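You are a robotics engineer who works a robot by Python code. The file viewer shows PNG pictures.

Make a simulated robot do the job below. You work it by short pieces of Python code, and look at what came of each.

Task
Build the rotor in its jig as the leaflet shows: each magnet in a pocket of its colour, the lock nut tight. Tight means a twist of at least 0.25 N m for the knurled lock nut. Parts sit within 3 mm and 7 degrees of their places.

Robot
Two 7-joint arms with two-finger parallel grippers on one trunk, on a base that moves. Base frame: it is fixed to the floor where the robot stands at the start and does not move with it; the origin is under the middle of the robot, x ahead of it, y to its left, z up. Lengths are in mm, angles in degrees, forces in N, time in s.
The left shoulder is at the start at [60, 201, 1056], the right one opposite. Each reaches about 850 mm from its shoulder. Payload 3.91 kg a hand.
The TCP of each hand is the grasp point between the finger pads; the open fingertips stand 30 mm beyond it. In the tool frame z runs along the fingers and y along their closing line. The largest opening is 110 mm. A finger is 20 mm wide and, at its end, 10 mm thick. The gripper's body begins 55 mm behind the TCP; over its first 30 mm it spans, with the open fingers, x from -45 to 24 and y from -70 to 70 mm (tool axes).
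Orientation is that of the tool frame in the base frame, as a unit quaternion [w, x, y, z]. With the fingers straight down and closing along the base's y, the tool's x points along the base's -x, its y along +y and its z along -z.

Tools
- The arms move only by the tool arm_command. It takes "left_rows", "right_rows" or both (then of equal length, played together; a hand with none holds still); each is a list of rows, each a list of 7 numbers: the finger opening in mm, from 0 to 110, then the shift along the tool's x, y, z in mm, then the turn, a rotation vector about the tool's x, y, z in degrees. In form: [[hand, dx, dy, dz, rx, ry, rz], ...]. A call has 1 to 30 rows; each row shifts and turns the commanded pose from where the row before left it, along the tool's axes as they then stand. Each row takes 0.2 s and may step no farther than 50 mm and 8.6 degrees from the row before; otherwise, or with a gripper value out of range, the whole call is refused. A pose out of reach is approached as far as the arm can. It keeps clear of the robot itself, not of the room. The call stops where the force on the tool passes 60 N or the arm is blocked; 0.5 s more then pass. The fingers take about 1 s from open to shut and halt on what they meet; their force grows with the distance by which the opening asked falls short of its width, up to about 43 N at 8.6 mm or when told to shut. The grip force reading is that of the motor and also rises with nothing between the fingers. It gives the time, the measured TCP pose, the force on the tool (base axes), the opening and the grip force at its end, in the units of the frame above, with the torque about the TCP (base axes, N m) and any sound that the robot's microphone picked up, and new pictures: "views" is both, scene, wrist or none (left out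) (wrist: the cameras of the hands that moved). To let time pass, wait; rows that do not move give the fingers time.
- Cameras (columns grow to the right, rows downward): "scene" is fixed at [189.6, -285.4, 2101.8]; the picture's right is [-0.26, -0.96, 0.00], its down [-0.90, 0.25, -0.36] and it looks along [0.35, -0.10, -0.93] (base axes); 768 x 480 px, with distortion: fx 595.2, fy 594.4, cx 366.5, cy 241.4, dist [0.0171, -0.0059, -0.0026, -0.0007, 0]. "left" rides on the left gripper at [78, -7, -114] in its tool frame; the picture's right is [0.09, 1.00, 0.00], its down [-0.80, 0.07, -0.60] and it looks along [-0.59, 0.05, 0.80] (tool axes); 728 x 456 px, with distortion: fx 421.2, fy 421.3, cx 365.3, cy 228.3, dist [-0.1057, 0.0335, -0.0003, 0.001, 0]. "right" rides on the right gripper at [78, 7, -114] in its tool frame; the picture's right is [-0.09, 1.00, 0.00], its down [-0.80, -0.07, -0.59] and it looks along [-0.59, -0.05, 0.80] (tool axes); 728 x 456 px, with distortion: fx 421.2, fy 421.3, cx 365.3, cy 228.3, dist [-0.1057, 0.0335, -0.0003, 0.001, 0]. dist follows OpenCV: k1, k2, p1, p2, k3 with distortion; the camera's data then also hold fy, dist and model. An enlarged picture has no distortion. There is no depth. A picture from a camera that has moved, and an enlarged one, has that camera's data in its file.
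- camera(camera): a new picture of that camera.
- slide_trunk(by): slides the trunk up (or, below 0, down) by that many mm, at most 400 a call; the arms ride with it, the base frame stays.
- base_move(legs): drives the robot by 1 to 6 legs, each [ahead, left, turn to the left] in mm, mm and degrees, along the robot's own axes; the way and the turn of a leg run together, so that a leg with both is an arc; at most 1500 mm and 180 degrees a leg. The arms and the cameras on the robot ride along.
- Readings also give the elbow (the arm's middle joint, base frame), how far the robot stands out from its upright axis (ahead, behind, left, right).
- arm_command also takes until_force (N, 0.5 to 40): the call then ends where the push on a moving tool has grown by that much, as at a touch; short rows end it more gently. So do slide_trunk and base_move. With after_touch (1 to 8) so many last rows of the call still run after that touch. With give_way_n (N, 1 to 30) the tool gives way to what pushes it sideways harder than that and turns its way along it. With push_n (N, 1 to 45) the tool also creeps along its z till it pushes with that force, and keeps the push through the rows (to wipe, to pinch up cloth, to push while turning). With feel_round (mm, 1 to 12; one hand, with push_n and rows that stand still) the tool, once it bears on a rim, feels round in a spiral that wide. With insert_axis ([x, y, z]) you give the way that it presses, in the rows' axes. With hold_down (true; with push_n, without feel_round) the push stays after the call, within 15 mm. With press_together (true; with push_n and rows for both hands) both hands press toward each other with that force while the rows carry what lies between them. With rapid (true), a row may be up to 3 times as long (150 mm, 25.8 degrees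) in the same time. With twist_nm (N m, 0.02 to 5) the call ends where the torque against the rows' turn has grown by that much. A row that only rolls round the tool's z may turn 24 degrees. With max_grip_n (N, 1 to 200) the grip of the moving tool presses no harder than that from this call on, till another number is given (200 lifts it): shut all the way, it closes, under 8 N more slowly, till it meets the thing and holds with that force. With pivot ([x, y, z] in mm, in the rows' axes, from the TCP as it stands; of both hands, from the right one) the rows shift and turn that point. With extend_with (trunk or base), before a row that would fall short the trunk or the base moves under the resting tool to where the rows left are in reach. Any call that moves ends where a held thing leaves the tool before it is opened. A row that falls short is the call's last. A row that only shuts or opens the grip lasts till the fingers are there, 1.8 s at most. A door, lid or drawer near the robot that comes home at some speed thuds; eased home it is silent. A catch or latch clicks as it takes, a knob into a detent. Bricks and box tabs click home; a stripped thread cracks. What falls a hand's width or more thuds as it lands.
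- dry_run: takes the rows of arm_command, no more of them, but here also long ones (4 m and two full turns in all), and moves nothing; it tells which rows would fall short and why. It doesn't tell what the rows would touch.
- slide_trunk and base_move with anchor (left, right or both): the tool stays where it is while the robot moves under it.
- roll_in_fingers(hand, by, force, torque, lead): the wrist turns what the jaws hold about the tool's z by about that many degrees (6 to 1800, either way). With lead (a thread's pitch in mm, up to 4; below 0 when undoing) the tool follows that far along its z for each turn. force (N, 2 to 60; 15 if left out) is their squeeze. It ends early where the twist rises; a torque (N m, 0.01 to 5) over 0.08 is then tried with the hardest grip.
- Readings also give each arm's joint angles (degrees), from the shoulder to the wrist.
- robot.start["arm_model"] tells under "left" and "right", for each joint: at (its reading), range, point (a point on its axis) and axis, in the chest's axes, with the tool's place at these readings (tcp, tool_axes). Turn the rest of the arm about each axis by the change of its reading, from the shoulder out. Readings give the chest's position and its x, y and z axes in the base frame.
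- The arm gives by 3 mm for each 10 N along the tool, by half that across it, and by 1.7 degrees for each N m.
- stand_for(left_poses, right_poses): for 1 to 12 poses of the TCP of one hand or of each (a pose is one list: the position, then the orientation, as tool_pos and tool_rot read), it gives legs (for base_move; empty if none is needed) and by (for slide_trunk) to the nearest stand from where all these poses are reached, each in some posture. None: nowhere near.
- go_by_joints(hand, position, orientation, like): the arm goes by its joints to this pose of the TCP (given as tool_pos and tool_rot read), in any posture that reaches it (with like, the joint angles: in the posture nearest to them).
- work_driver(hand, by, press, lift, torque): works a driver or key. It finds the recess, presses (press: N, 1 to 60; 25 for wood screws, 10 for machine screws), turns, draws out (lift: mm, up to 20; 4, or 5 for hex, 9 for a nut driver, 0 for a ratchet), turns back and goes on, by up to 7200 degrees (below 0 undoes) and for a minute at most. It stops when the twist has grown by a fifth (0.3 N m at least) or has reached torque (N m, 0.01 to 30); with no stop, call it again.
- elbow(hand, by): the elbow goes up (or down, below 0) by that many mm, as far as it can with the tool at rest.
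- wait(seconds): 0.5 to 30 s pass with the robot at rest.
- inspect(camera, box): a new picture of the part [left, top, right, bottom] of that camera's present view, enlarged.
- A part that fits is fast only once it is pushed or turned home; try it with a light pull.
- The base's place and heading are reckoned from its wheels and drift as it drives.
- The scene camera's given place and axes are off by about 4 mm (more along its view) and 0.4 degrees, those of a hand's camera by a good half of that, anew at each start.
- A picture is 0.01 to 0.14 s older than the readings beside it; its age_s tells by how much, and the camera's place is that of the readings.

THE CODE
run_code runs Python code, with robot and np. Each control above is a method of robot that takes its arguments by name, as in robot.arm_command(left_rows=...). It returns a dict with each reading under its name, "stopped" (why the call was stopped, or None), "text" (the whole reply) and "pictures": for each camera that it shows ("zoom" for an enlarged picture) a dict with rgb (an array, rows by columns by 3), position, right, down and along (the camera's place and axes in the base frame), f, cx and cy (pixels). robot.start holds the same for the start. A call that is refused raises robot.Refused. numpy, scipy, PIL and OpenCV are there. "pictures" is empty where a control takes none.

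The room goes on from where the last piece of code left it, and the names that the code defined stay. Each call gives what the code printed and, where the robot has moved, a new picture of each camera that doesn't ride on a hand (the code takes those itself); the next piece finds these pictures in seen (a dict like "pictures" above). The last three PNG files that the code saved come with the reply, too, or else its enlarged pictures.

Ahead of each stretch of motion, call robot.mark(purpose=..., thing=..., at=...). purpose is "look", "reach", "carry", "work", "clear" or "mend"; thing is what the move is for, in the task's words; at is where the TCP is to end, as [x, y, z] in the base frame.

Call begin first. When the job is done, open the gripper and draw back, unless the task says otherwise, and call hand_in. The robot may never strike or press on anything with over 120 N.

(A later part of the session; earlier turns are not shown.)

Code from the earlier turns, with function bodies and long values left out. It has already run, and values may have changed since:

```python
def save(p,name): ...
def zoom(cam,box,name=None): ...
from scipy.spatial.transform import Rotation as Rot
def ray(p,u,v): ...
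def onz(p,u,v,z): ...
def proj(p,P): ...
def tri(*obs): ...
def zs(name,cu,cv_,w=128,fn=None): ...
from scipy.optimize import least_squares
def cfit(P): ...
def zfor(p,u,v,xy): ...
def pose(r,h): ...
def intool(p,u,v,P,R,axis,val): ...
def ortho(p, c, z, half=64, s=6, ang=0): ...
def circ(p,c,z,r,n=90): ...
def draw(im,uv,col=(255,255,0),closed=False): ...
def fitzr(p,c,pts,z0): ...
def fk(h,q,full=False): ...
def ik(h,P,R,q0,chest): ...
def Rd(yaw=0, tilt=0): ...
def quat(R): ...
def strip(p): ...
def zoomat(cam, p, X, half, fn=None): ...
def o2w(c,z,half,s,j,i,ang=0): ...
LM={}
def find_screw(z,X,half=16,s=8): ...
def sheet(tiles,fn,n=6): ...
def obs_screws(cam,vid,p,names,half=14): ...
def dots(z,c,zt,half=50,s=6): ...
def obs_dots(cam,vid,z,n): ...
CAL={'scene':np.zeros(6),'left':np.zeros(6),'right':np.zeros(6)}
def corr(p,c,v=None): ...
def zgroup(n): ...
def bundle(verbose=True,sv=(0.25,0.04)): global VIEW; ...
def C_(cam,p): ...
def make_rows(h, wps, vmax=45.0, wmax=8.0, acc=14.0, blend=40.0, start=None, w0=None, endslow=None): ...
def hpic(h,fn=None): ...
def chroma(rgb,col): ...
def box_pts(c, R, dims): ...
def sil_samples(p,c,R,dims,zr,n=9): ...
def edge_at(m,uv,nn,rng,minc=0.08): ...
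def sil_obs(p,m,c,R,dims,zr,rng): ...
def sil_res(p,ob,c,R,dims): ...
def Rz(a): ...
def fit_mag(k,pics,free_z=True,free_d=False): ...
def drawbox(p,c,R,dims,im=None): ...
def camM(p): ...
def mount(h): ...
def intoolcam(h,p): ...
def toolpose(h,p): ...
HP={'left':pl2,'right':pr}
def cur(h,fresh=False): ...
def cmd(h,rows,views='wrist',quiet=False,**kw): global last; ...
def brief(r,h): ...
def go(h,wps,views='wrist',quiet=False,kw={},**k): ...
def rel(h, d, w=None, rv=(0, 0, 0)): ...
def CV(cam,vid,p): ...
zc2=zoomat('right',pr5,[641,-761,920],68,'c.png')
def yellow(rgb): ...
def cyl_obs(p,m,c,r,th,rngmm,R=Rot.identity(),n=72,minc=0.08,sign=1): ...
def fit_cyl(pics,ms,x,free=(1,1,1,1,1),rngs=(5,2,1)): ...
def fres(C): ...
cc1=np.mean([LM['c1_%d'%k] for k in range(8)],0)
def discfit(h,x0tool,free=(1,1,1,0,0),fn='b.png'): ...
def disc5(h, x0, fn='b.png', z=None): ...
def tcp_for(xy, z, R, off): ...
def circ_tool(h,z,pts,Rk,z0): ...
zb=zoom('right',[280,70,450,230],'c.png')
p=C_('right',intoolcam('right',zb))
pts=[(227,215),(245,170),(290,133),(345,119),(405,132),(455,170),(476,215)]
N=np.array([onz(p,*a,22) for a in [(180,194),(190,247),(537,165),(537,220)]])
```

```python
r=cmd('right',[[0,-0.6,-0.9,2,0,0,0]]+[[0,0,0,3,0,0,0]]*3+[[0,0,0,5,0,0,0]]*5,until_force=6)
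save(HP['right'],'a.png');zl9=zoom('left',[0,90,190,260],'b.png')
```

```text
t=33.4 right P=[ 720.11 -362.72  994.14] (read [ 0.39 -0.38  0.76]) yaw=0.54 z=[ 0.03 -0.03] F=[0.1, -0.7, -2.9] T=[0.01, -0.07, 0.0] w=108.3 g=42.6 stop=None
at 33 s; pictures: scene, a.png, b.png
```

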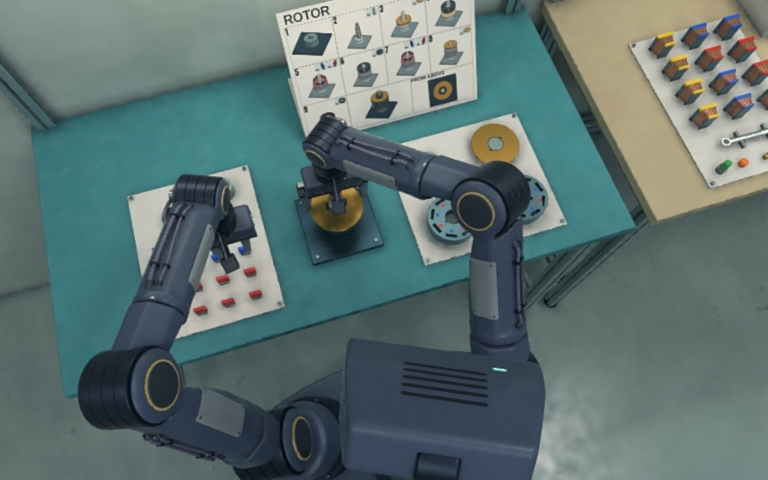

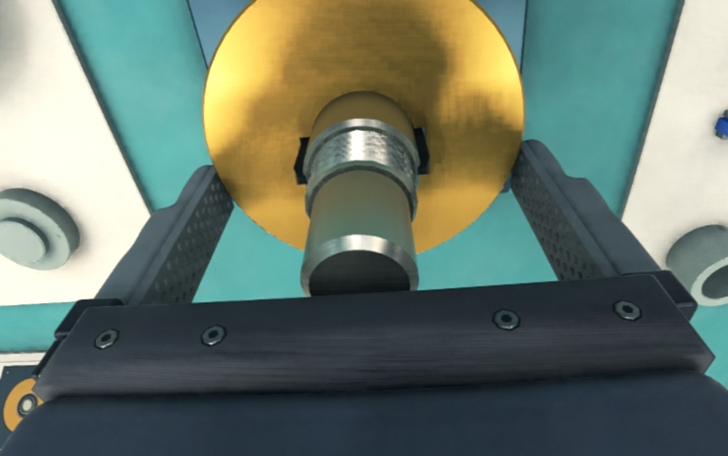

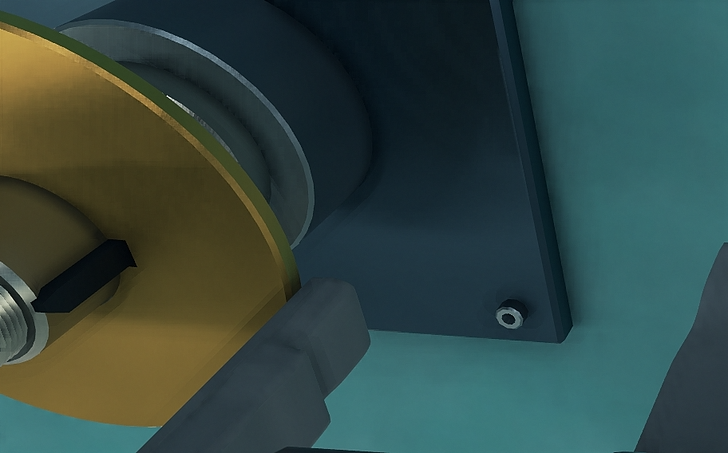

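```python
r=cmd('right',[[0,0,0,3.5,0,0,0],[110,0,0,0,0,0,0],[110,0,0,0,0,0,0]])
save(HP['right'],'a.png');pl9=hpic('left');zl9=zoom('left',[0,40,220,260],'b.png')
p=C_('left',zl9)
```

```text
t=34.8 right P=[ 720.82 -363.54  990.45] (read [ 0.98 -0.06 -0.65]) yaw=0.52 z=[ 0.03 -0.07] F=[0.1, 0.0, 0.4] T=[-0.01, -0.01, -0.02] w=110.1 g=0.1 stop=None
at 35 s; pictures: scene, a.png, b.png
```

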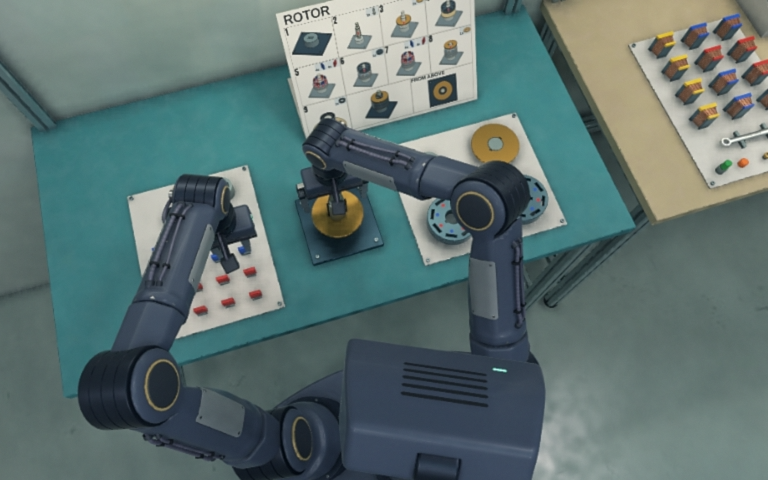

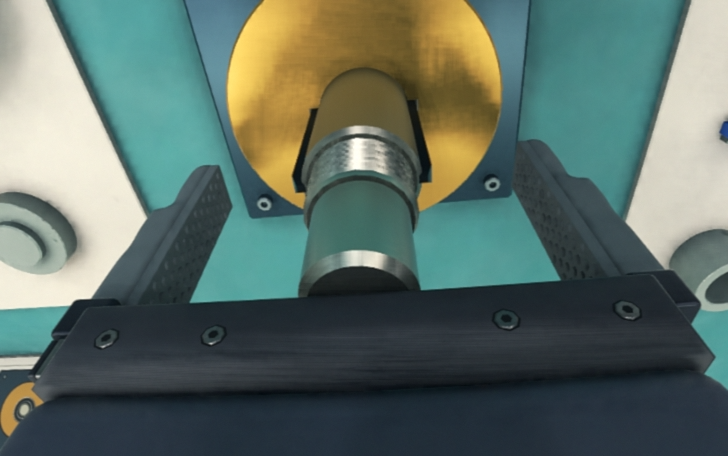

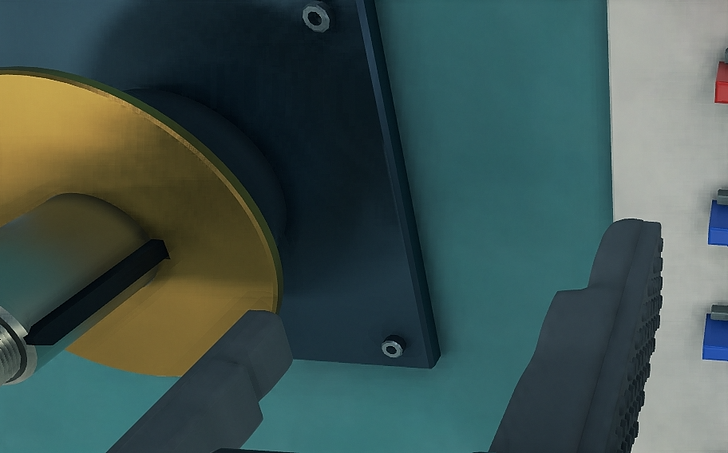

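```python
z=zoom('right',[190,0,540,220]);pics=[C_('right',z),C_('left',zl9)]
print(fit_cyl(pics,[yellow(p['rgb']) for p in pics],[704.5,-363,939.5,54.8,4.7],(1,1,1,0,0)))
robot.mark(purpose='reach',thing='first core',at=[652,-593,941])
P,R=cur('right');R1=Rd(21.7)
T=tcp_for(cc1,966,R1,[28,0,0])
r=go('right',[(P+[3,0,108],None,110),([670,-560,1085],Rd(18),110),(T,R1,110)],blend=35)
save(HP['right'],'a.png')
```

```text
(array([ 704.16, -363.97,  938.21,   55.32,    4.7 ]), np.float64(0.07343098547679032), [44, 35])
t=38.5 right P=[ 661.45 -587.69  965.03] (read [-0.45 -0.31  0.87]) yaw=21.48 z=[-0.11  0.19] F=[-0.2, 0.6, -0.6] T=[-0.02, 0.0, 0.0] w=110.1 g=0.2 stop=None
at 39 s; pictures: scene, a.png
```

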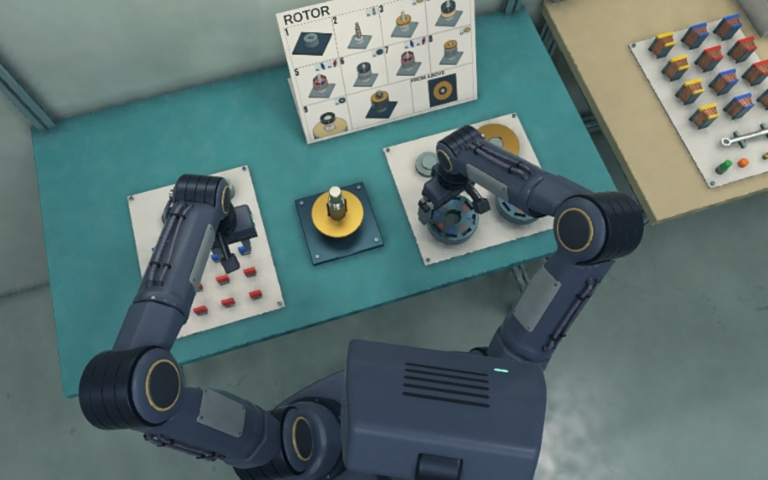

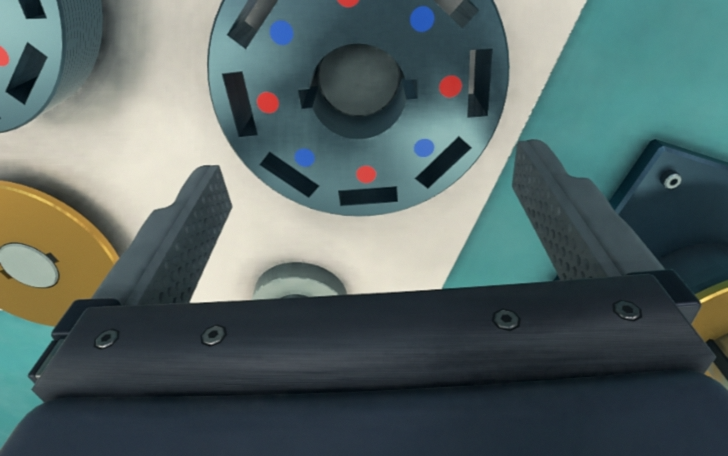

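```python
RD=33.57
def core_fit(h,c_tool,ang_tool,z=None,box=[110,0,620,320],tilt=False,fn='b.png',quiet=False):
    # c_tool: guess of the top's centre in the tool frame; ang_tool: direction of a red dot about tool z. Returns x,y,z,angle(,tilts)
    if z is None:z=zoom(h,box,fn)
    p=C_(h,intoolcam(h,z));c=np.array(c_tool,float);ds=dots(p,c,c[2],half=48)
    ob=[]
    for col,W,A in ds:
        a=(np.degrees(np.arctan2(W[1]-c[1],W[0]-c[0]))-ang_tool)/45;k=int(round(a))%8
        if (k%2==0)==(col=='r') and abs(np.linalg.norm(W[:2]-c[:2])-RD)<7:ob.append((k,proj(p,W)[0]))
    ks=np.array([o[0] for o in ob]);uv=np.array([o[1] for o in ob]);sc_=((c-p['position'])@p['along'])/p['f']
    def f(x):
        a=np.radians(x[3]+45*ks);L=RD*np.c_[np.cos(a),np.sin(a),0*a]
        return np.r_[((proj(p,x[:3]+Rot.from_rotvec(np.radians([x[4],x[5],0])).apply(L))-uv)*sc_).ravel(),x[4:]*(0.001 if tilt else 10)]
    s=least_squares(f,np.r_[c,ang_tool,0,0],loss='cauchy',f_scale=0.1)
    if not quiet:print('core in tool',s.x,'n',len(ob),'res',np.abs(s.fun).max().round(2))
    return s.x
xc=core_fit('right',[28,0,41],90);core_fit('right',[28,0,41],90,tilt=True)
```

```text
core in tool [28.12 -1.26 40.13 89.87  0.    0.  ] n 7 res 0.05
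core in tool [28.13 -1.23 40.1  89.93  0.28  0.14] n 7 res 0.02
at 39 s; pictures: b.png
```

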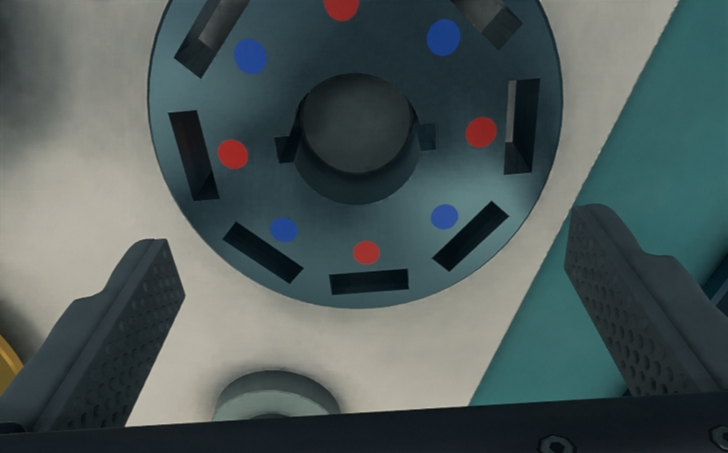

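```python
r=cmd('right',[[110,1.5,-1.07,9,0,0,0],[110,2.5,0,8,0,0,0],[110,3.5,0,5,0,0,0],[110,3.1,0,1.1,0,0,0]],until_force=4)
xc=core_fit('right',[17.5,0,17],90)
```

```text
t=40.0 right P=[ 650.89 -592.03  942.53] (read [ 1.81 -0.97  0.87]) yaw=21.38 z=[-0.06  0.28] F=[-0.3, 0.3, 0.3] T=[0.03, 0.01, 0.01] w=110.1 g=0.1 stop=None
core in tool [18.22 -0.15 17.36 89.86  0.    0.  ] n 8 res 0.06
at 40 s; pictures: scene, b.png
```

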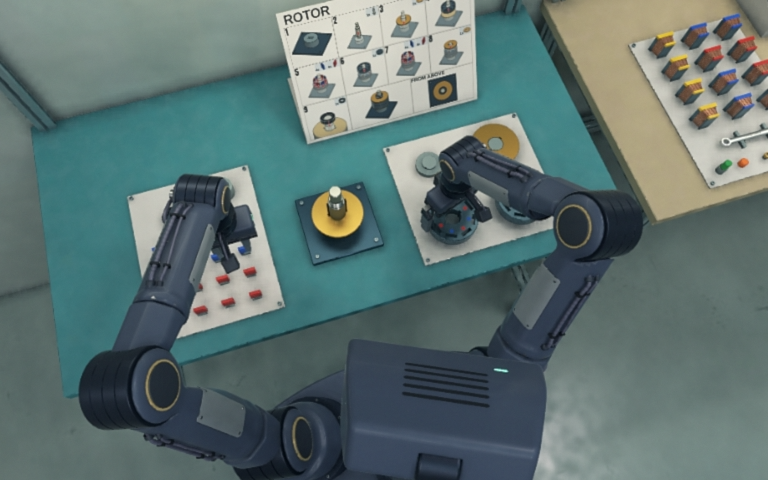

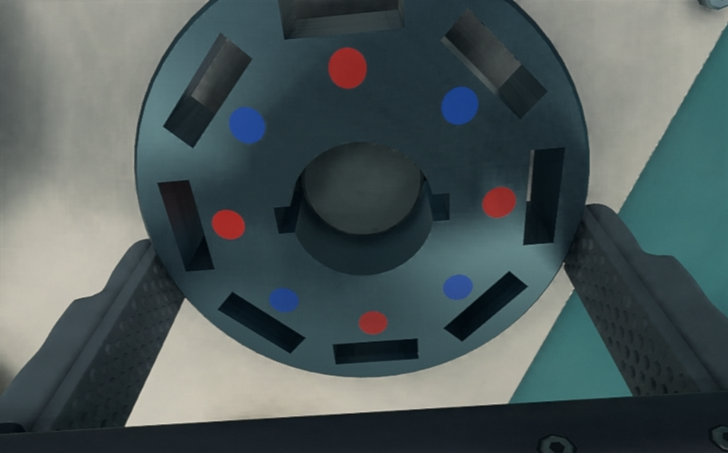

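```python
r=cmd('right',[[110,1.0,0,0.4,0,0,0],[0,0,0,0,0,0,0]],views='none')
robot.mark(purpose='carry',thing='first core',at=[722,-363,991])
r=cmd('right',[[0,0,0,-3,0,0,0],[0,0,0,-6,0,0,0],[0,0,0,-7,0,0,0]])
xc=core_fit('right',[17.5,0,17],90,tilt=True)
```

```text
t=41.4 right P=[ 650.9 -593.6  942.2]  yaw=21.56 z=[-0.38  0.16] F=[1.2, 0.9, 0.4] T=[-0.21, -0.06, 0.02] w=108.3 g=42.8 stop=None
t=42.5 right P=[ 650.98 -594.77  957.21] (read [ 0.62  0.87 -0.01]) yaw=21.40 z=[0.04 0.4 ] F=[-0.6, 0.4, -11.8] T=[0.04, -0.22, 0.0] w=108.3 g=43.3 stop=None
core in tool [16.62 -0.09 16.83 89.93  0.38 -0.03] n 8 res 0.02
at 42 s; pictures: scene, b.png
```

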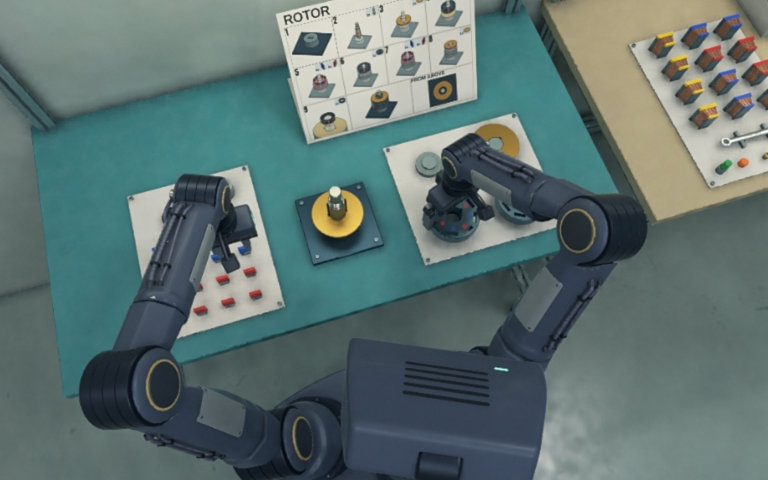

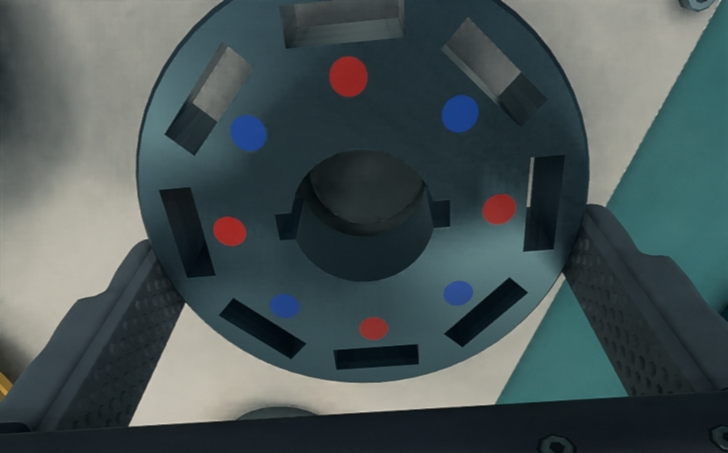

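```python
AXr=np.array([703.2,-363.0]);R=Rd(0.6);T=tcp_for(AXr,1062,R,[16.6,-0.1,17])
r=go('right',[([670,-560,1090],Rd(15),0),(T+[0,0,50],R,0),(T,R,0,12)],vmax=36,acc=8,blend=24)
xc=core_fit('right',xc[:3],90,tilt=True);zb=zoom('right',[290,80,440,190],'c.png')
```

```text
t=44.6 right P=[ 679.6  -519.91 1092.84] (read [ 1.   -0.79  1.86]) yaw=12.18 z=[-0.19 -0.01] F=[0.6, -0.3, -0.8] T=[-0.02, 0.02, -0.07] w=0.0 g=23.1 stop=stopped in row 9 (right hand): the held thing left the tool; the commanded pose is now the measured one
   > stopped in row 9 (right hand): the held thing left the tool; the commanded pose is now the measured one
Traceback (most recent call last):
  File "code54", line 4, in <module>
    xc=core_fit('right',xc[:3],90,tilt=True);zb=zoom('right',[290,80,440,190],'c.png')
  File "code51", line 15, in core_fit
    s=least_squares(f,np.r_[c,ang_tool,0,0],loss='cauchy',f_scale=0.1)
  File "code51", line 14, in f
    return np.r_[((proj(p,x[:3]+Rot.from_rotvec(np.radians([x[4],x[5],0])).apply(L))-uv)*sc_).ravel(),x[4:]*(0.001 if tilt else 10)]
                   ~~~~~~~~~~~~~~~~~~~~~~~~~~~~~~~~~~~~~~~~~~~~~~~~~~~~~~~~~~~~~~~~~^~~
ValueError: operands could not be broadcast together with shapes (0,2) (0,)
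at 45 s; pictures: scene, b.png
```

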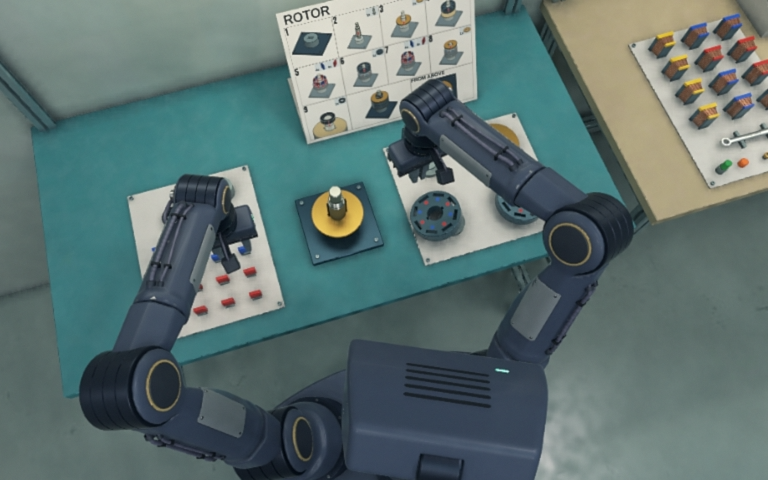

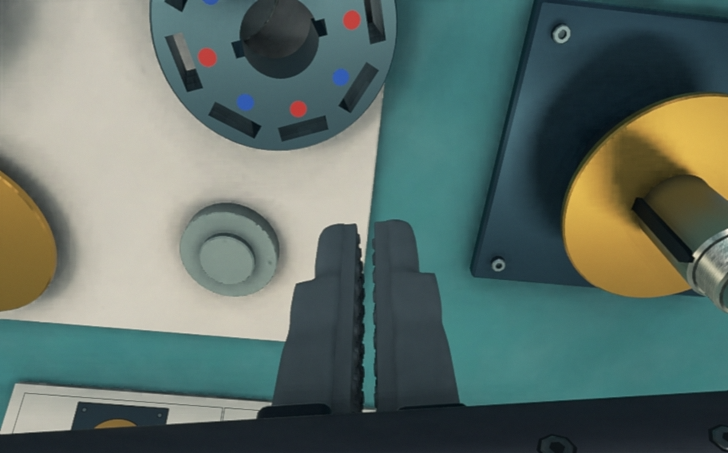

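```python
print(r['text']);pr10=HP['right'];save(pr10,'a.png')
zs10=zoom('scene',[395,175,491,255],'b.png');zr10=zoom('right',[170,0,420,160],'c.png')
```

```text
t: 44.6
left_tool_pos: [636.5, -149.1, 1067.4]
left_tool_rot: [0.002, -0.013, 1.0, -0.001]
left_wrist_force: [-0.1, -0.4, 1.0]
left_wrist_torque: [0.03, 0.02, 0.02]
left_width: 40.6
left_gripper_force: 0.1
left_joint angles: [-6.3, 14.2, 7.0, 99.5, -22.3, 72.2, 22.7]
left_elbow: [355.9, -40.5, 1365.5]
right_tool_pos: [680.6, -520.7, 1094.7]
right_tool_rot: [-0.002, -0.106, 0.994, 0.0]
right_wrist_force: [0.6, -0.3, -0.8]
right_wrist_torque: [-0.02, 0.02, -0.07]
right_width: 0.0
right_gripper_force: 23.1
right_joint angles: [-1.6, 22.4, 18.7, 86.1, -26.3, 80.9, 13.1]
right_elbow: [400.1, -652.7, 1351.4]
right joints allow a turn about the tool's z of: [170.0, -210.0]
trunk travel left (down, up): [-500.0, 90.0]
robot x, y, heading: [215.4, -347.8, -0.2]
stands out: [519.0, 287.0, 375.0, 380.0]
chest position: [215.2, -346.7, 1055.6]
chest axes: [[1.0, -0.0032, -0.0015], [0.0032, 1.0, 0.0002], [0.0015, -0.0002, 1.0]]
stopped in row 9 (right hand): the held thing left the tool; the commanded pose is now the measured one
at 45 s; pictures: a.png, b.png, c.png
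```

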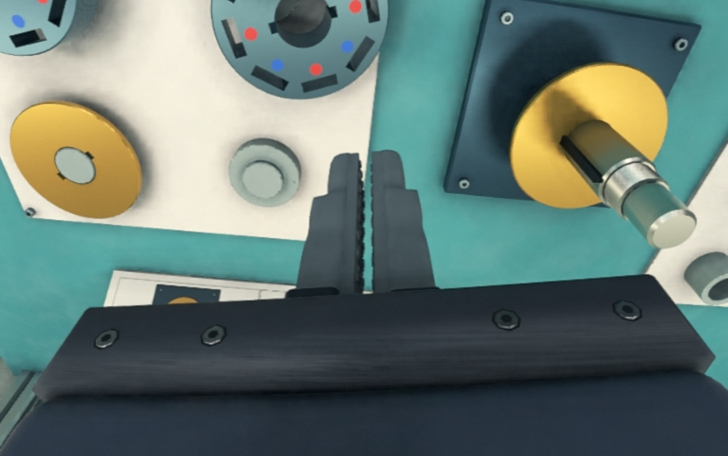

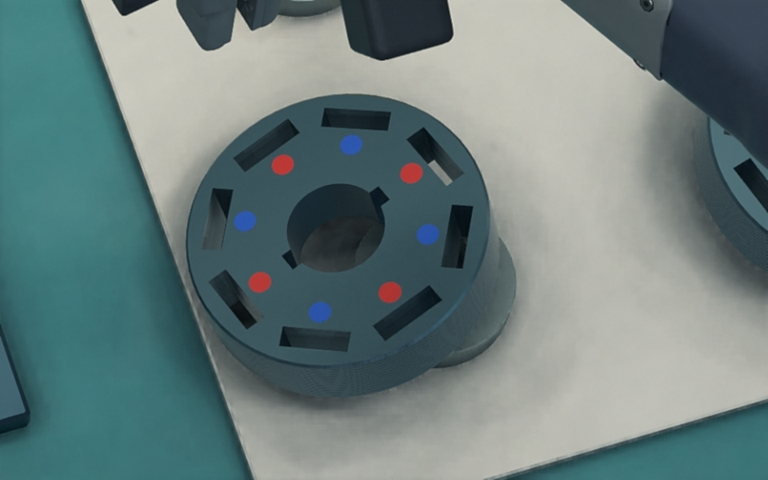

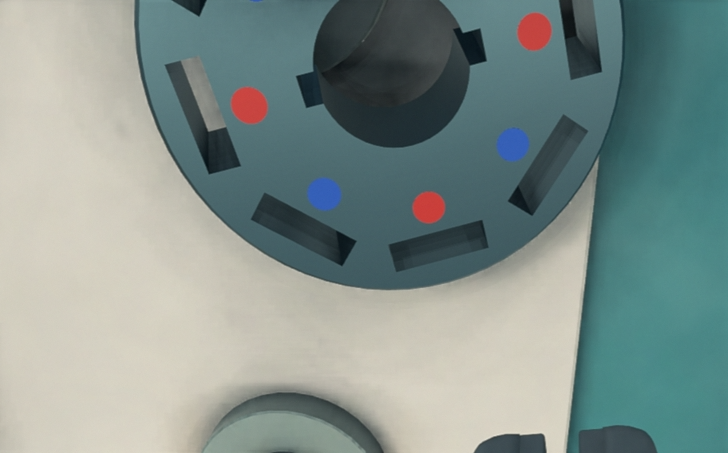

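```python
t=obs_screws('right',10,pr10,['jNR','jFR','jNL','cFR']);bundle(False,sv=(0.6,0.08));print(VIEW[('right',10)],CAL['right'])
a=C_('scene',zs10);b=CV('right',10,zr10)
da={0:(411.5,173.5),1:(351,144.5),2:(282.5,164.5),3:(245,221),4:(259.5,282),5:(320,312.5),6:(390,292.5),7:(427.5,234.5)}
db={0:(249.5,105),1:(324,194),2:(428.5,207.5),3:(512.5,144),4:(534,31.5)}
def coreR(x):return Rot.from_rotvec(np.radians([x[4],x[5],0]))*Rz(x[3])
def f(x):
    L=lambda ks:x[:3]+coreR(x).apply(RD*np.c_[np.cos(np.radians(45*np.array(ks))),np.sin(np.radians(45*np.array(ks))),np.zeros(len(ks))])
    return np.r_[((proj(a,L(list(da)))-np.array(list(da.values())))*0.27).ravel(),((proj(b,L(list(db)))-np.array(list(db.values())))*0.22).ravel()]
s=least_squares(f,[645,-570,925,-68,-10,0]);xw=s.x;print(xw,np.abs(s.fun).max(),'axis',coreR(xw).apply([0,0,1]))
# core thickness from the untouched second core
p=CV('right',5,zc2);cc2=np.mean([LM['c2_%d'%k] for k in range(8)],0)
print(fitzr(p,cc2,[(300,52),(360,36),(430,48),(500,90),(550,150),(572,205)],900))
```

```text
[-1.68  1.11 -0.42 -0.07 -0.09  0.04] [-0.29 -2.13  2.02 -0.05 -0.19 -0.15]
[ 653.95 -565.47  924.06  -72.58  -14.21    7.23] 0.12522182654479594 axis [0.12 0.24 0.96]
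(array([896.36,  54.3 ]), np.float64(1.410156634695241))
at 45 s; pictures: 231_zoom.png, 232_zoom.png, 233_zoom.png
```

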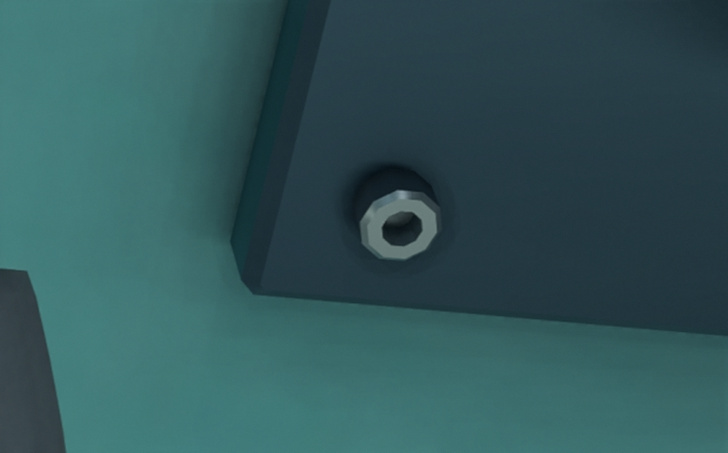

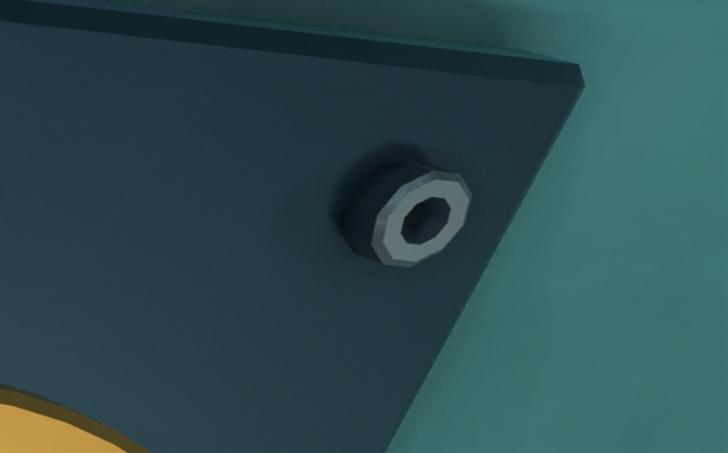

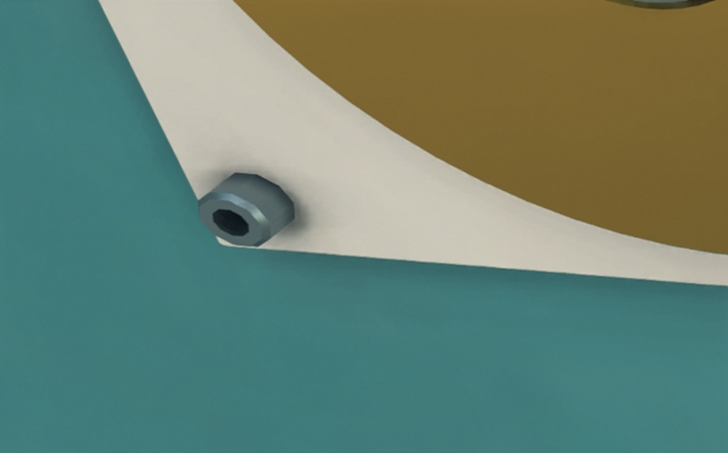

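```python
Rc=coreR(xw);zt_=-Rc.apply([0,0,1]);yt=-Rc.apply([1,0,0]);Rg=Rot.from_matrix(np.c_[np.cross(yt,zt_),yt,zt_])
T=xw[:3]-Rg.apply([22,0,44]);print(T,Rg.as_matrix())
robot.mark(purpose='mend',thing='first core',at=list(map(float,(xw[:3]-Rg.apply([0,0,9])).round(0))))
r=go('right',[(T-Rg.apply([0,0,55]),Rg,110),(T,Rg,110,25)],vmax=35,blend=25)
xc=core_fit('right',[22,0,44],90,tilt=True)
```

```text
[ 680.15 -548.64  962.14] [[-0.94 -0.31 -0.12]
 [-0.28  0.93 -0.24]
 [ 0.19 -0.2  -0.96]]
t=46.4 right P=[ 682.03 -550.34  962.52] (read [0.27 0.64 0.58]) yaw=18.48 z=[ -7.09 -14.47] F=[-0.2, -0.3, 0.2] T=[0.01, 0.01, -0.01] w=109.8 g=0.1 stop=None
core in tool [23.18  1.95 43.9  89.82 -0.53  0.17] n 8 res 0.02
at 46 s; pictures: scene, b.png
```

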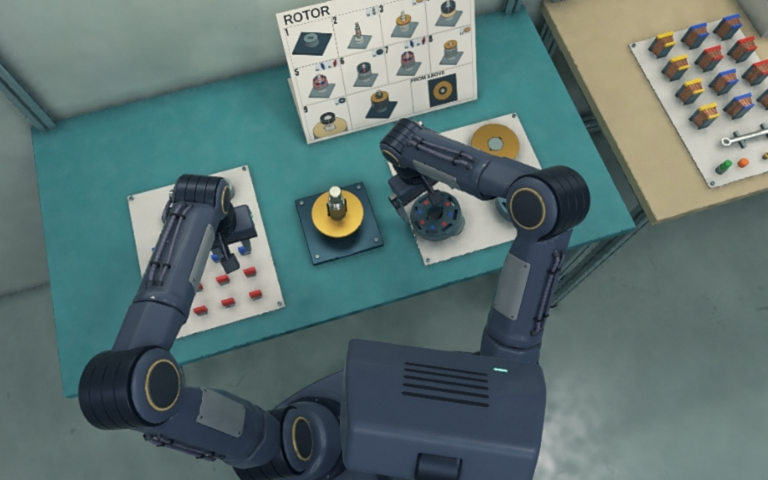

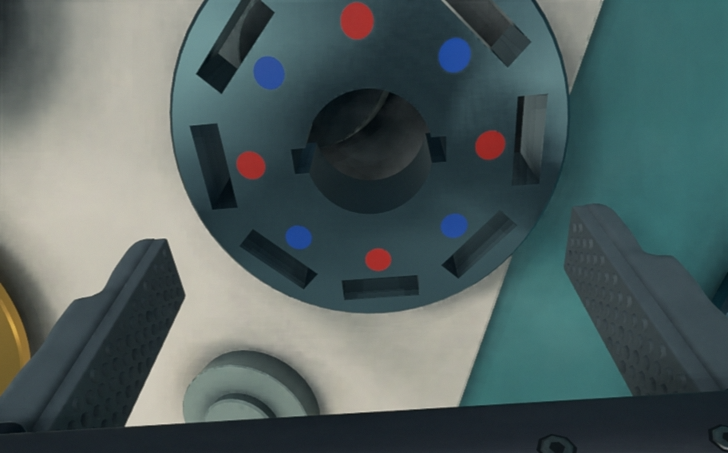

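```python
r=cmd('right',[[110,0,1.4,11,-0.85,0.1,0],[110,0.5,0,9,0,0,0],[110,1.5,0,8,0,0,0],[110,2.2,0,4.9,0,0,0]],until_force=3)
xc=core_fit('right',[19,0,11],90,tilt=True)
```

```text
t=48.1 right P=[ 672.35 -558.21  933.24] (read [ 1.75 -0.29 -0.64]) yaw=18.45 z=[ -7.44 -13.63] F=[0.9, 1.1, -0.8] T=[0.01, -0.02, 0.0] w=109.8 g=0.1 stop=None
core in tool [19.74  0.86 11.36 90.    0.39  0.15] n 8 res 0.02
at 48 s; pictures: scene, b.png
```

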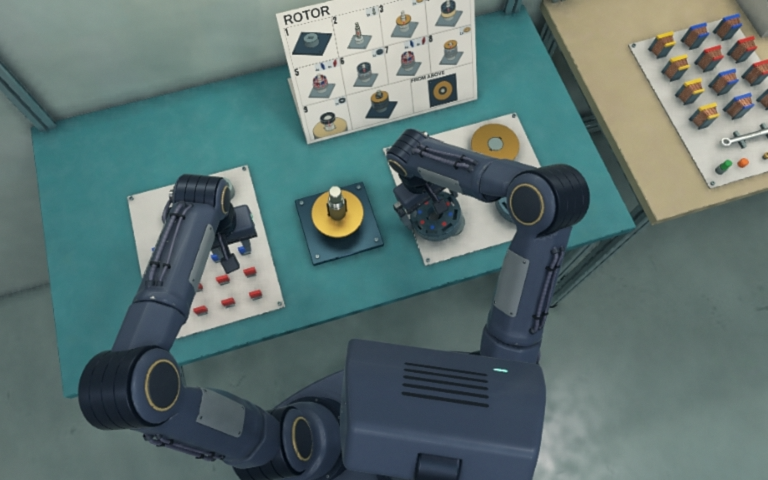

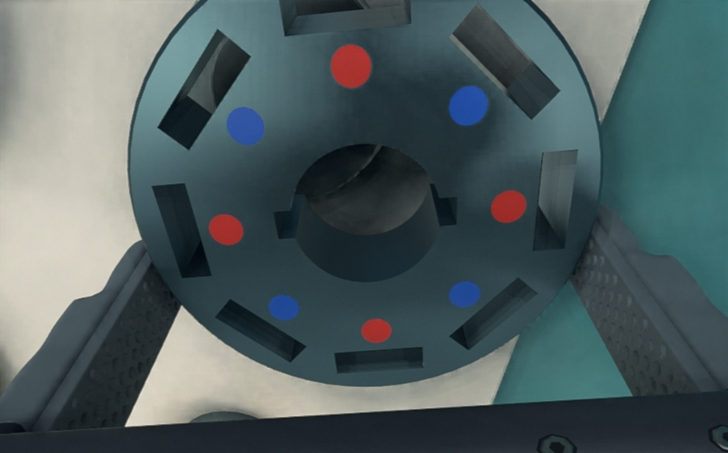

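```python
r=cmd('right',[[110,1,0.95,0.3,0,0,0]]+[[110,2,0,0.3,0,0,0]]*9,until_force=3)
xc=core_fit('right',[8,0,9.5],90,tilt=True,quiet=True,box=[110,20,620,340]);xc=core_fit('right',xc[:3],90,tilt=True,box=[110,20,620,340])
```

```text
t=50.1 right P=[ 663.76 -561.26  930.97] (read [1.04 1.76 0.73]) yaw=18.51 z=[ -7.29 -13.57] F=[0.5, -0.8, -1.7] T=[0.02, -0.02, 0.06] w=109.8 g=0.1 stop=stopped in row 7 (right hand): the force on the tool changed by as much as was asked; the commanded pose now lies on the row's line, as far along as the tool got
   > stopped in row 7 (right hand): the force on the tool changed by as much as was asked; the commanded pose now lies on the row's line, as far along as the tool got
core in tool [10.15 -0.09  9.31 90.01  0.39  0.12] n 8 res 0.03
at 50 s; pictures: scene, b.png
```

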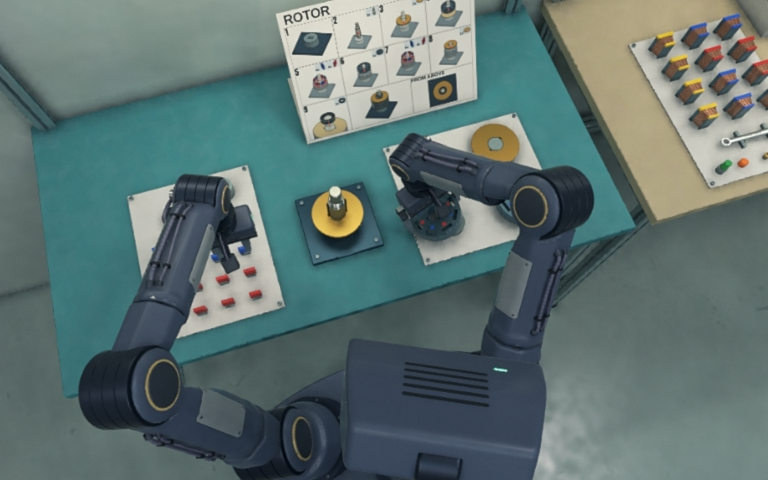

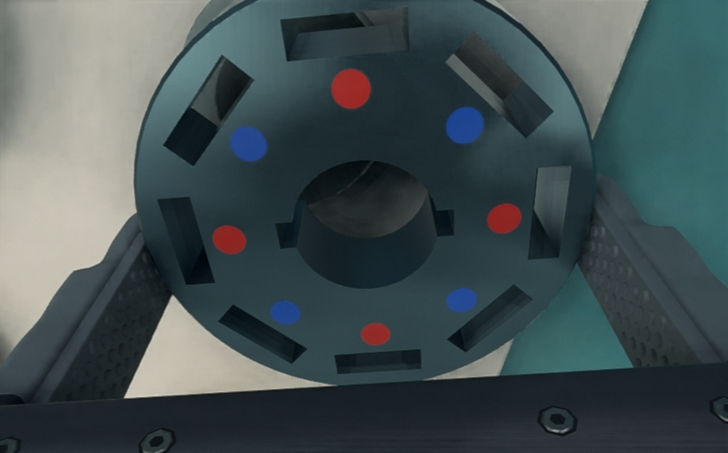

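```python
r=cmd('right',[[110,1.5,0,0.15,0,0,0]]*5,until_force=4)
xc=core_fit('right',[6,0,9],90,tilt=True,quiet=True,box=[110,20,620,340]);xc=core_fit('right',xc[:3],90,tilt=True,box=[110,20,620,340])
```

```text
t=51.1 right P=[ 663.31 -561.31  931.1 ] (read [0.99 1.71 0.8 ]) yaw=18.54 z=[ -7.27 -13.61] F=[-0.9, -0.9, -1.1] T=[-0.02, -0.02, 0.04] w=109.8 g=0.6 stop=stopped in row 3 (right hand): the force on the tool changed by as much as was asked; the commanded pose now lies on the row's line, as far along as the tool got
   > stopped in row 3 (right hand): the force on the tool changed by as much as was asked; the commanded pose now lies on the row's line, as far along as the tool got
core in tool [ 9.85 -0.09  9.36 89.92  0.37  0.15] n 8 res 0.03
at 51 s; pictures: scene, b.png
```

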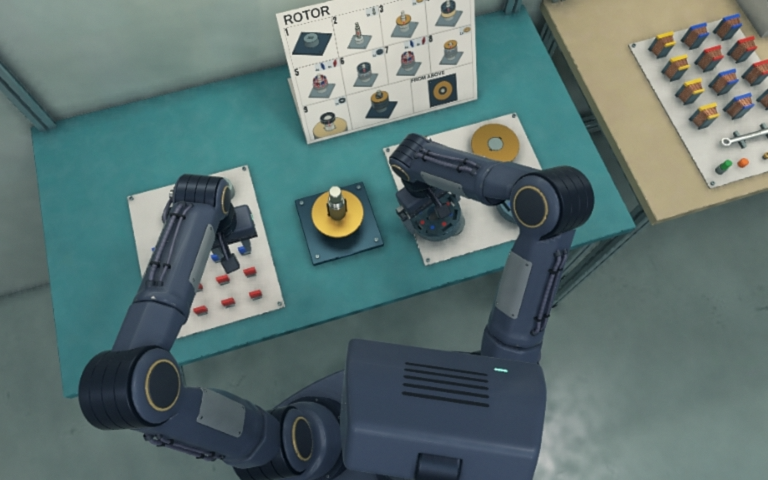

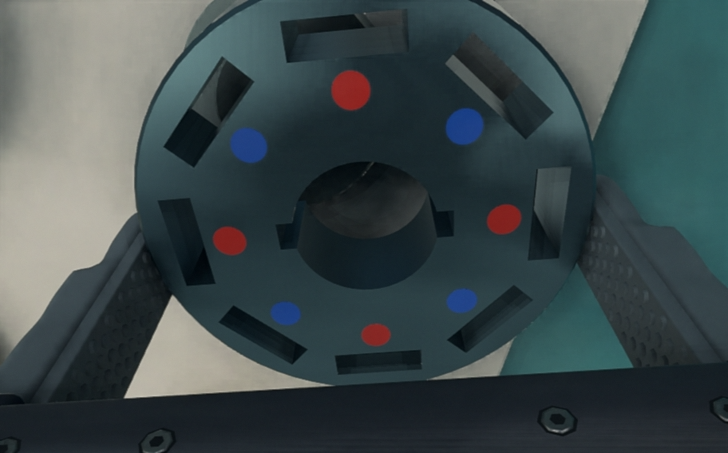

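```python
def rows_about(w,c0,seq):
    # seq: list of (place of the point in the tool frame, total turn about tool z); c0: its place now
    rows=[];P=np.zeros(3);R=Rot.identity()
    for c,a in seq:
        R2=Rz(a);P2=np.array(c0)-R2.apply(c);rows.append([w,*map(float,R.inv().apply(P2-P)),*map(float,np.degrees((R.inv()*R2).as_rotvec()))]);P,R=P2,R2
    return rows
c0=xc[:3]
seq=[([12.5,-0.1,9.3],-1),([14,-0.1,9.3],-4),([13.5,-0.1,9.3],-6.5)]
r=cmd('right',rows_about(110,c0,seq),views='none')
r=cmd('right',[[110,2,0,0.2,0,0,0]]*6,until_force=3)
xc=core_fit('right',[6,0,9],96.5,tilt=True,quiet=True,box=[110,20,620,340]);xc=core_fit('right',xc[:3],96.5,tilt=True,box=[110,20,620,340])
```

```text
t=52.1 right P=[ 667.4 -557.9  932. ]  yaw=24.70 z=[ -7.58 -13.64] F=[-0.2, 0.8, -2.0] T=[0.01, -0.01, -0.04] w=109.8 g=0.2 stop=None
t=53.6 right P=[ 660.68 -560.11  931.71] (read [ 0.82  0.01 -0.41]) yaw=24.64 z=[ -7.62 -13.61] F=[-0.3, -1.3, 0.1] T=[0.01, -0.01, 0.0] w=109.8 g=0.1 stop=stopped in row 5 (right hand): the force on the tool changed by as much as was asked; the commanded pose now lies on the row's line, as far along as the tool got
   > stopped in row 5 (right hand): the force on the tool changed by as much as was asked; the commanded pose now lies on the row's line, as far along as the tool got
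core in tool [ 8.03 -0.25  8.46 95.64  0.46 -0.06] n 8 res 0.02
at 54 s; pictures: scene, b.png
```

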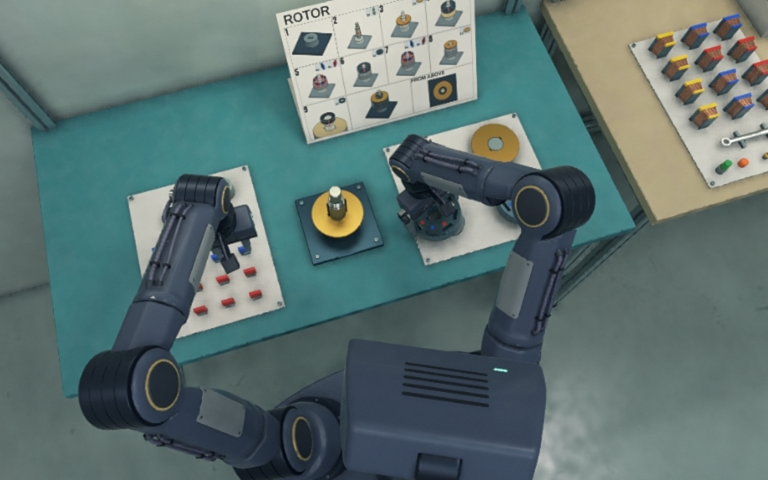

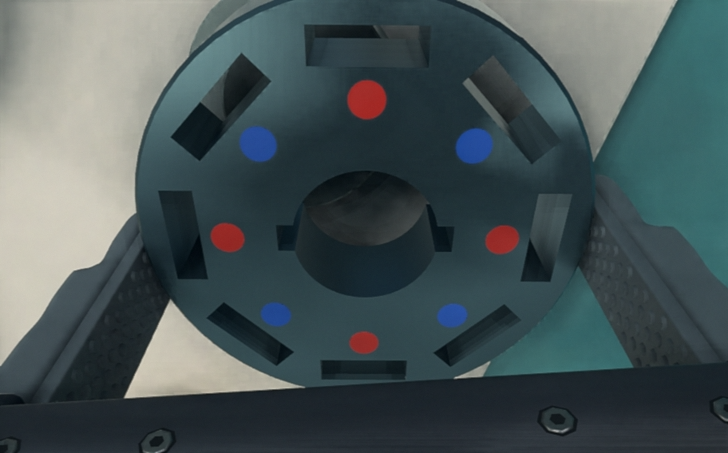

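```python
r=cmd('right',[[110,1.2,-0.15,0,0,0,0]]+[[110,1.5,0,0,0,0,0]]*4,until_force=4.5)
xc=core_fit('right',[6,0,9],96,tilt=True,quiet=True,box=[110,20,620,340]);xc=core_fit('right',xc[:3],96,tilt=True,box=[110,20,620,340])
```

```text
t=54.8 right P=[ 656.05 -561.35  932.44] (read [ 0.65 -0.75  0.56]) yaw=24.51 z=[ -7.61 -13.55] F=[-0.1, 1.4, -1.1] T=[-0.02, 0.01, -0.06] w=109.8 g=0.0 stop=None
core in tool [ 2.03  0.12  8.41 95.22  0.5  -0.06] n 8 res 0.02
at 55 s; pictures: scene, b.png
```

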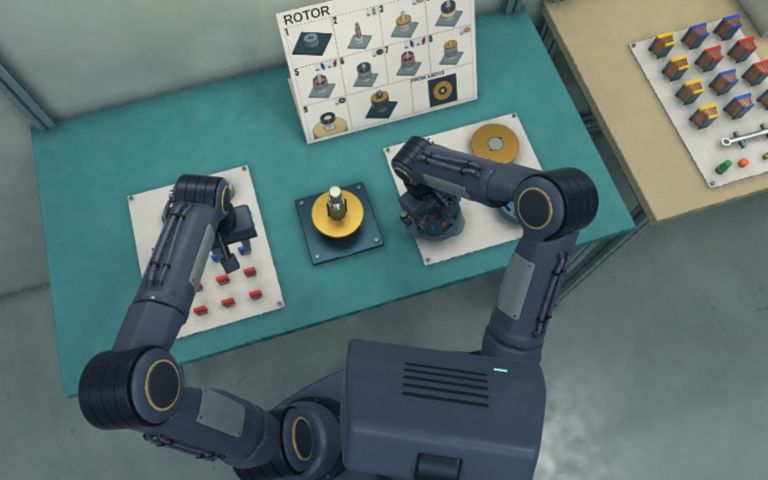

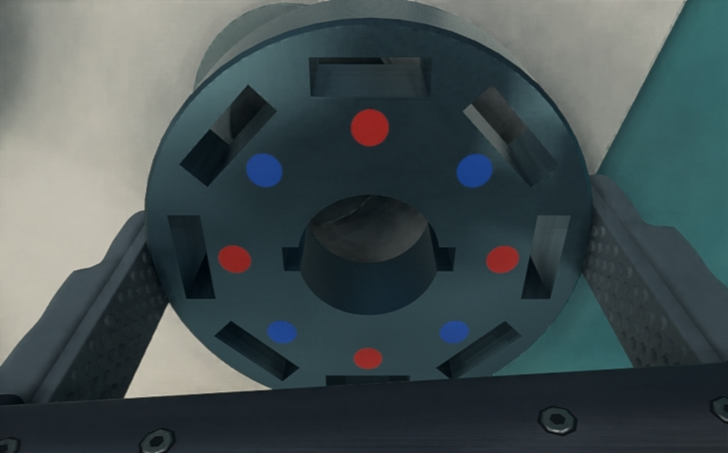

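```python
r=cmd('right',[[0,0,0,0,0,0,0],[0,0,0,0,0,0,0]])
xc=core_fit('right',xc[:3],95.3,tilt=True,box=[110,20,620,340])
robot.mark(purpose='carry',thing='first core',at=[705,-363,991])
P,R=cur('right')
r=go('right',[(P+[0,2,8],R,0,6),(P+[0,4,24],Rd(22),0,20)],acc=5,vmax=20,wmax=4)
xc=core_fit('right',xc[:3],95.3,tilt=True,box=[110,20,620,340])
```

```text
t=55.8 right P=[ 655.74 -561.5   934.37] (read [ 0.56 -0.7  -1.17]) yaw=24.93 z=[ -7.48 -13.61] F=[-0.5, 1.9, -0.3] T=[0.03, 0.0, 0.04] w=109.4 g=43.3 stop=None
core in tool [ 1.42 -0.08  8.54 95.42  0.37  0.08] n 8 res 0.02
t=58.0 right P=[ 654.92 -558.92  957.33] (read [0.68 0.82 0.27]) yaw=22.15 z=[0.06 0.13] F=[-0.1, 0.3, -14.2] T=[0.0, -0.01, -0.01] w=109.4 g=43.6 stop=None
core in tool [ 1.39 -0.09  8.58 95.41  0.35  0.01] n 8 res 0.04
at 58 s; pictures: scene, b.png
```

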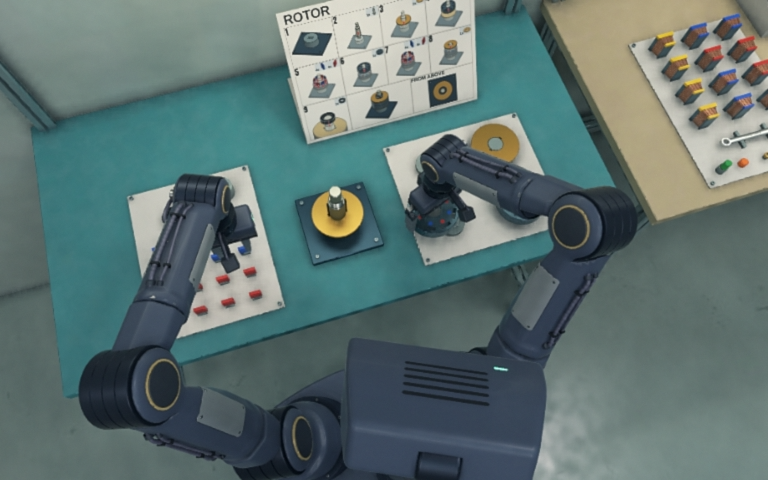

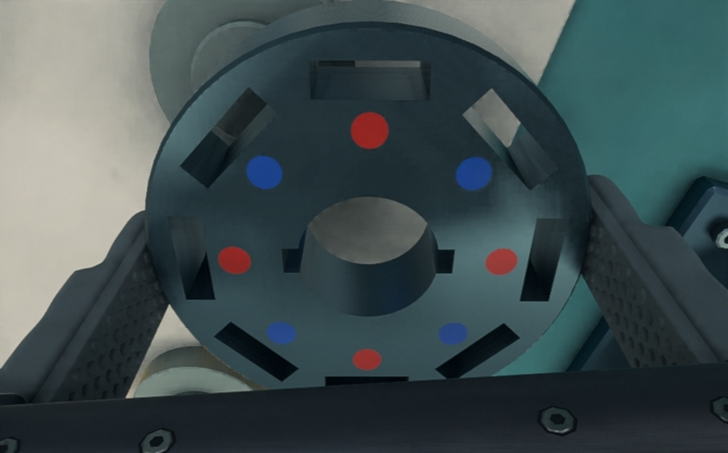

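```python
r=go('right',[([665,-530,1040],Rd(15),0)],acc=4,vmax=20,wmax=4)
xc=core_fit('right',xc[:3],95.3,tilt=True,box=[110,20,620,340])
if abs(xc[2]-8.6)<0.5 and not r['stopped']:
    R=Rd(6.0);T=tcp_for(AXr,1054,R,[1.4,-0.1,8.6])
    r=go('right',[([678,-480,1098],Rd(11),0),([T[0],T[1],1098],R,0),(T,R,0,10)],vmax=24,acc=5,blend=20,wmax=4)
    xc=core_fit('right',xc[:3],95.3,tilt=True,box=[110,20,620,340]);zb=zoom('right',[290,130,440,250],'c.png')
```

```text
t=60.3 right P=[ 664.88 -531.61 1041.71] (read [ 1.32  2.51 -0.91]) yaw=15.03 z=[-0.11  0.21] F=[0.8, 0.0, -15.1] T=[0.06, -0.01, -0.02] w=109.4 g=43.0 stop=None
core in tool [ 1.4  -0.08  8.55 95.41  0.34  0.03] n 8 res 0.01
t=64.7 right P=[ 703.73 -362.4  1051.67] (read [1.07 2.   0.63]) yaw=5.89 z=[ 0.27 -0.43] F=[-0.5, 0.0, -12.8] T=[-0.01, -0.02, -0.02] w=109.4 g=42.8 stop=None
core in tool [ 1.37 -0.1   8.56 95.4   0.32  0.04] n 8 res 0.02
at 65 s; pictures: scene, b.png, c.png
```

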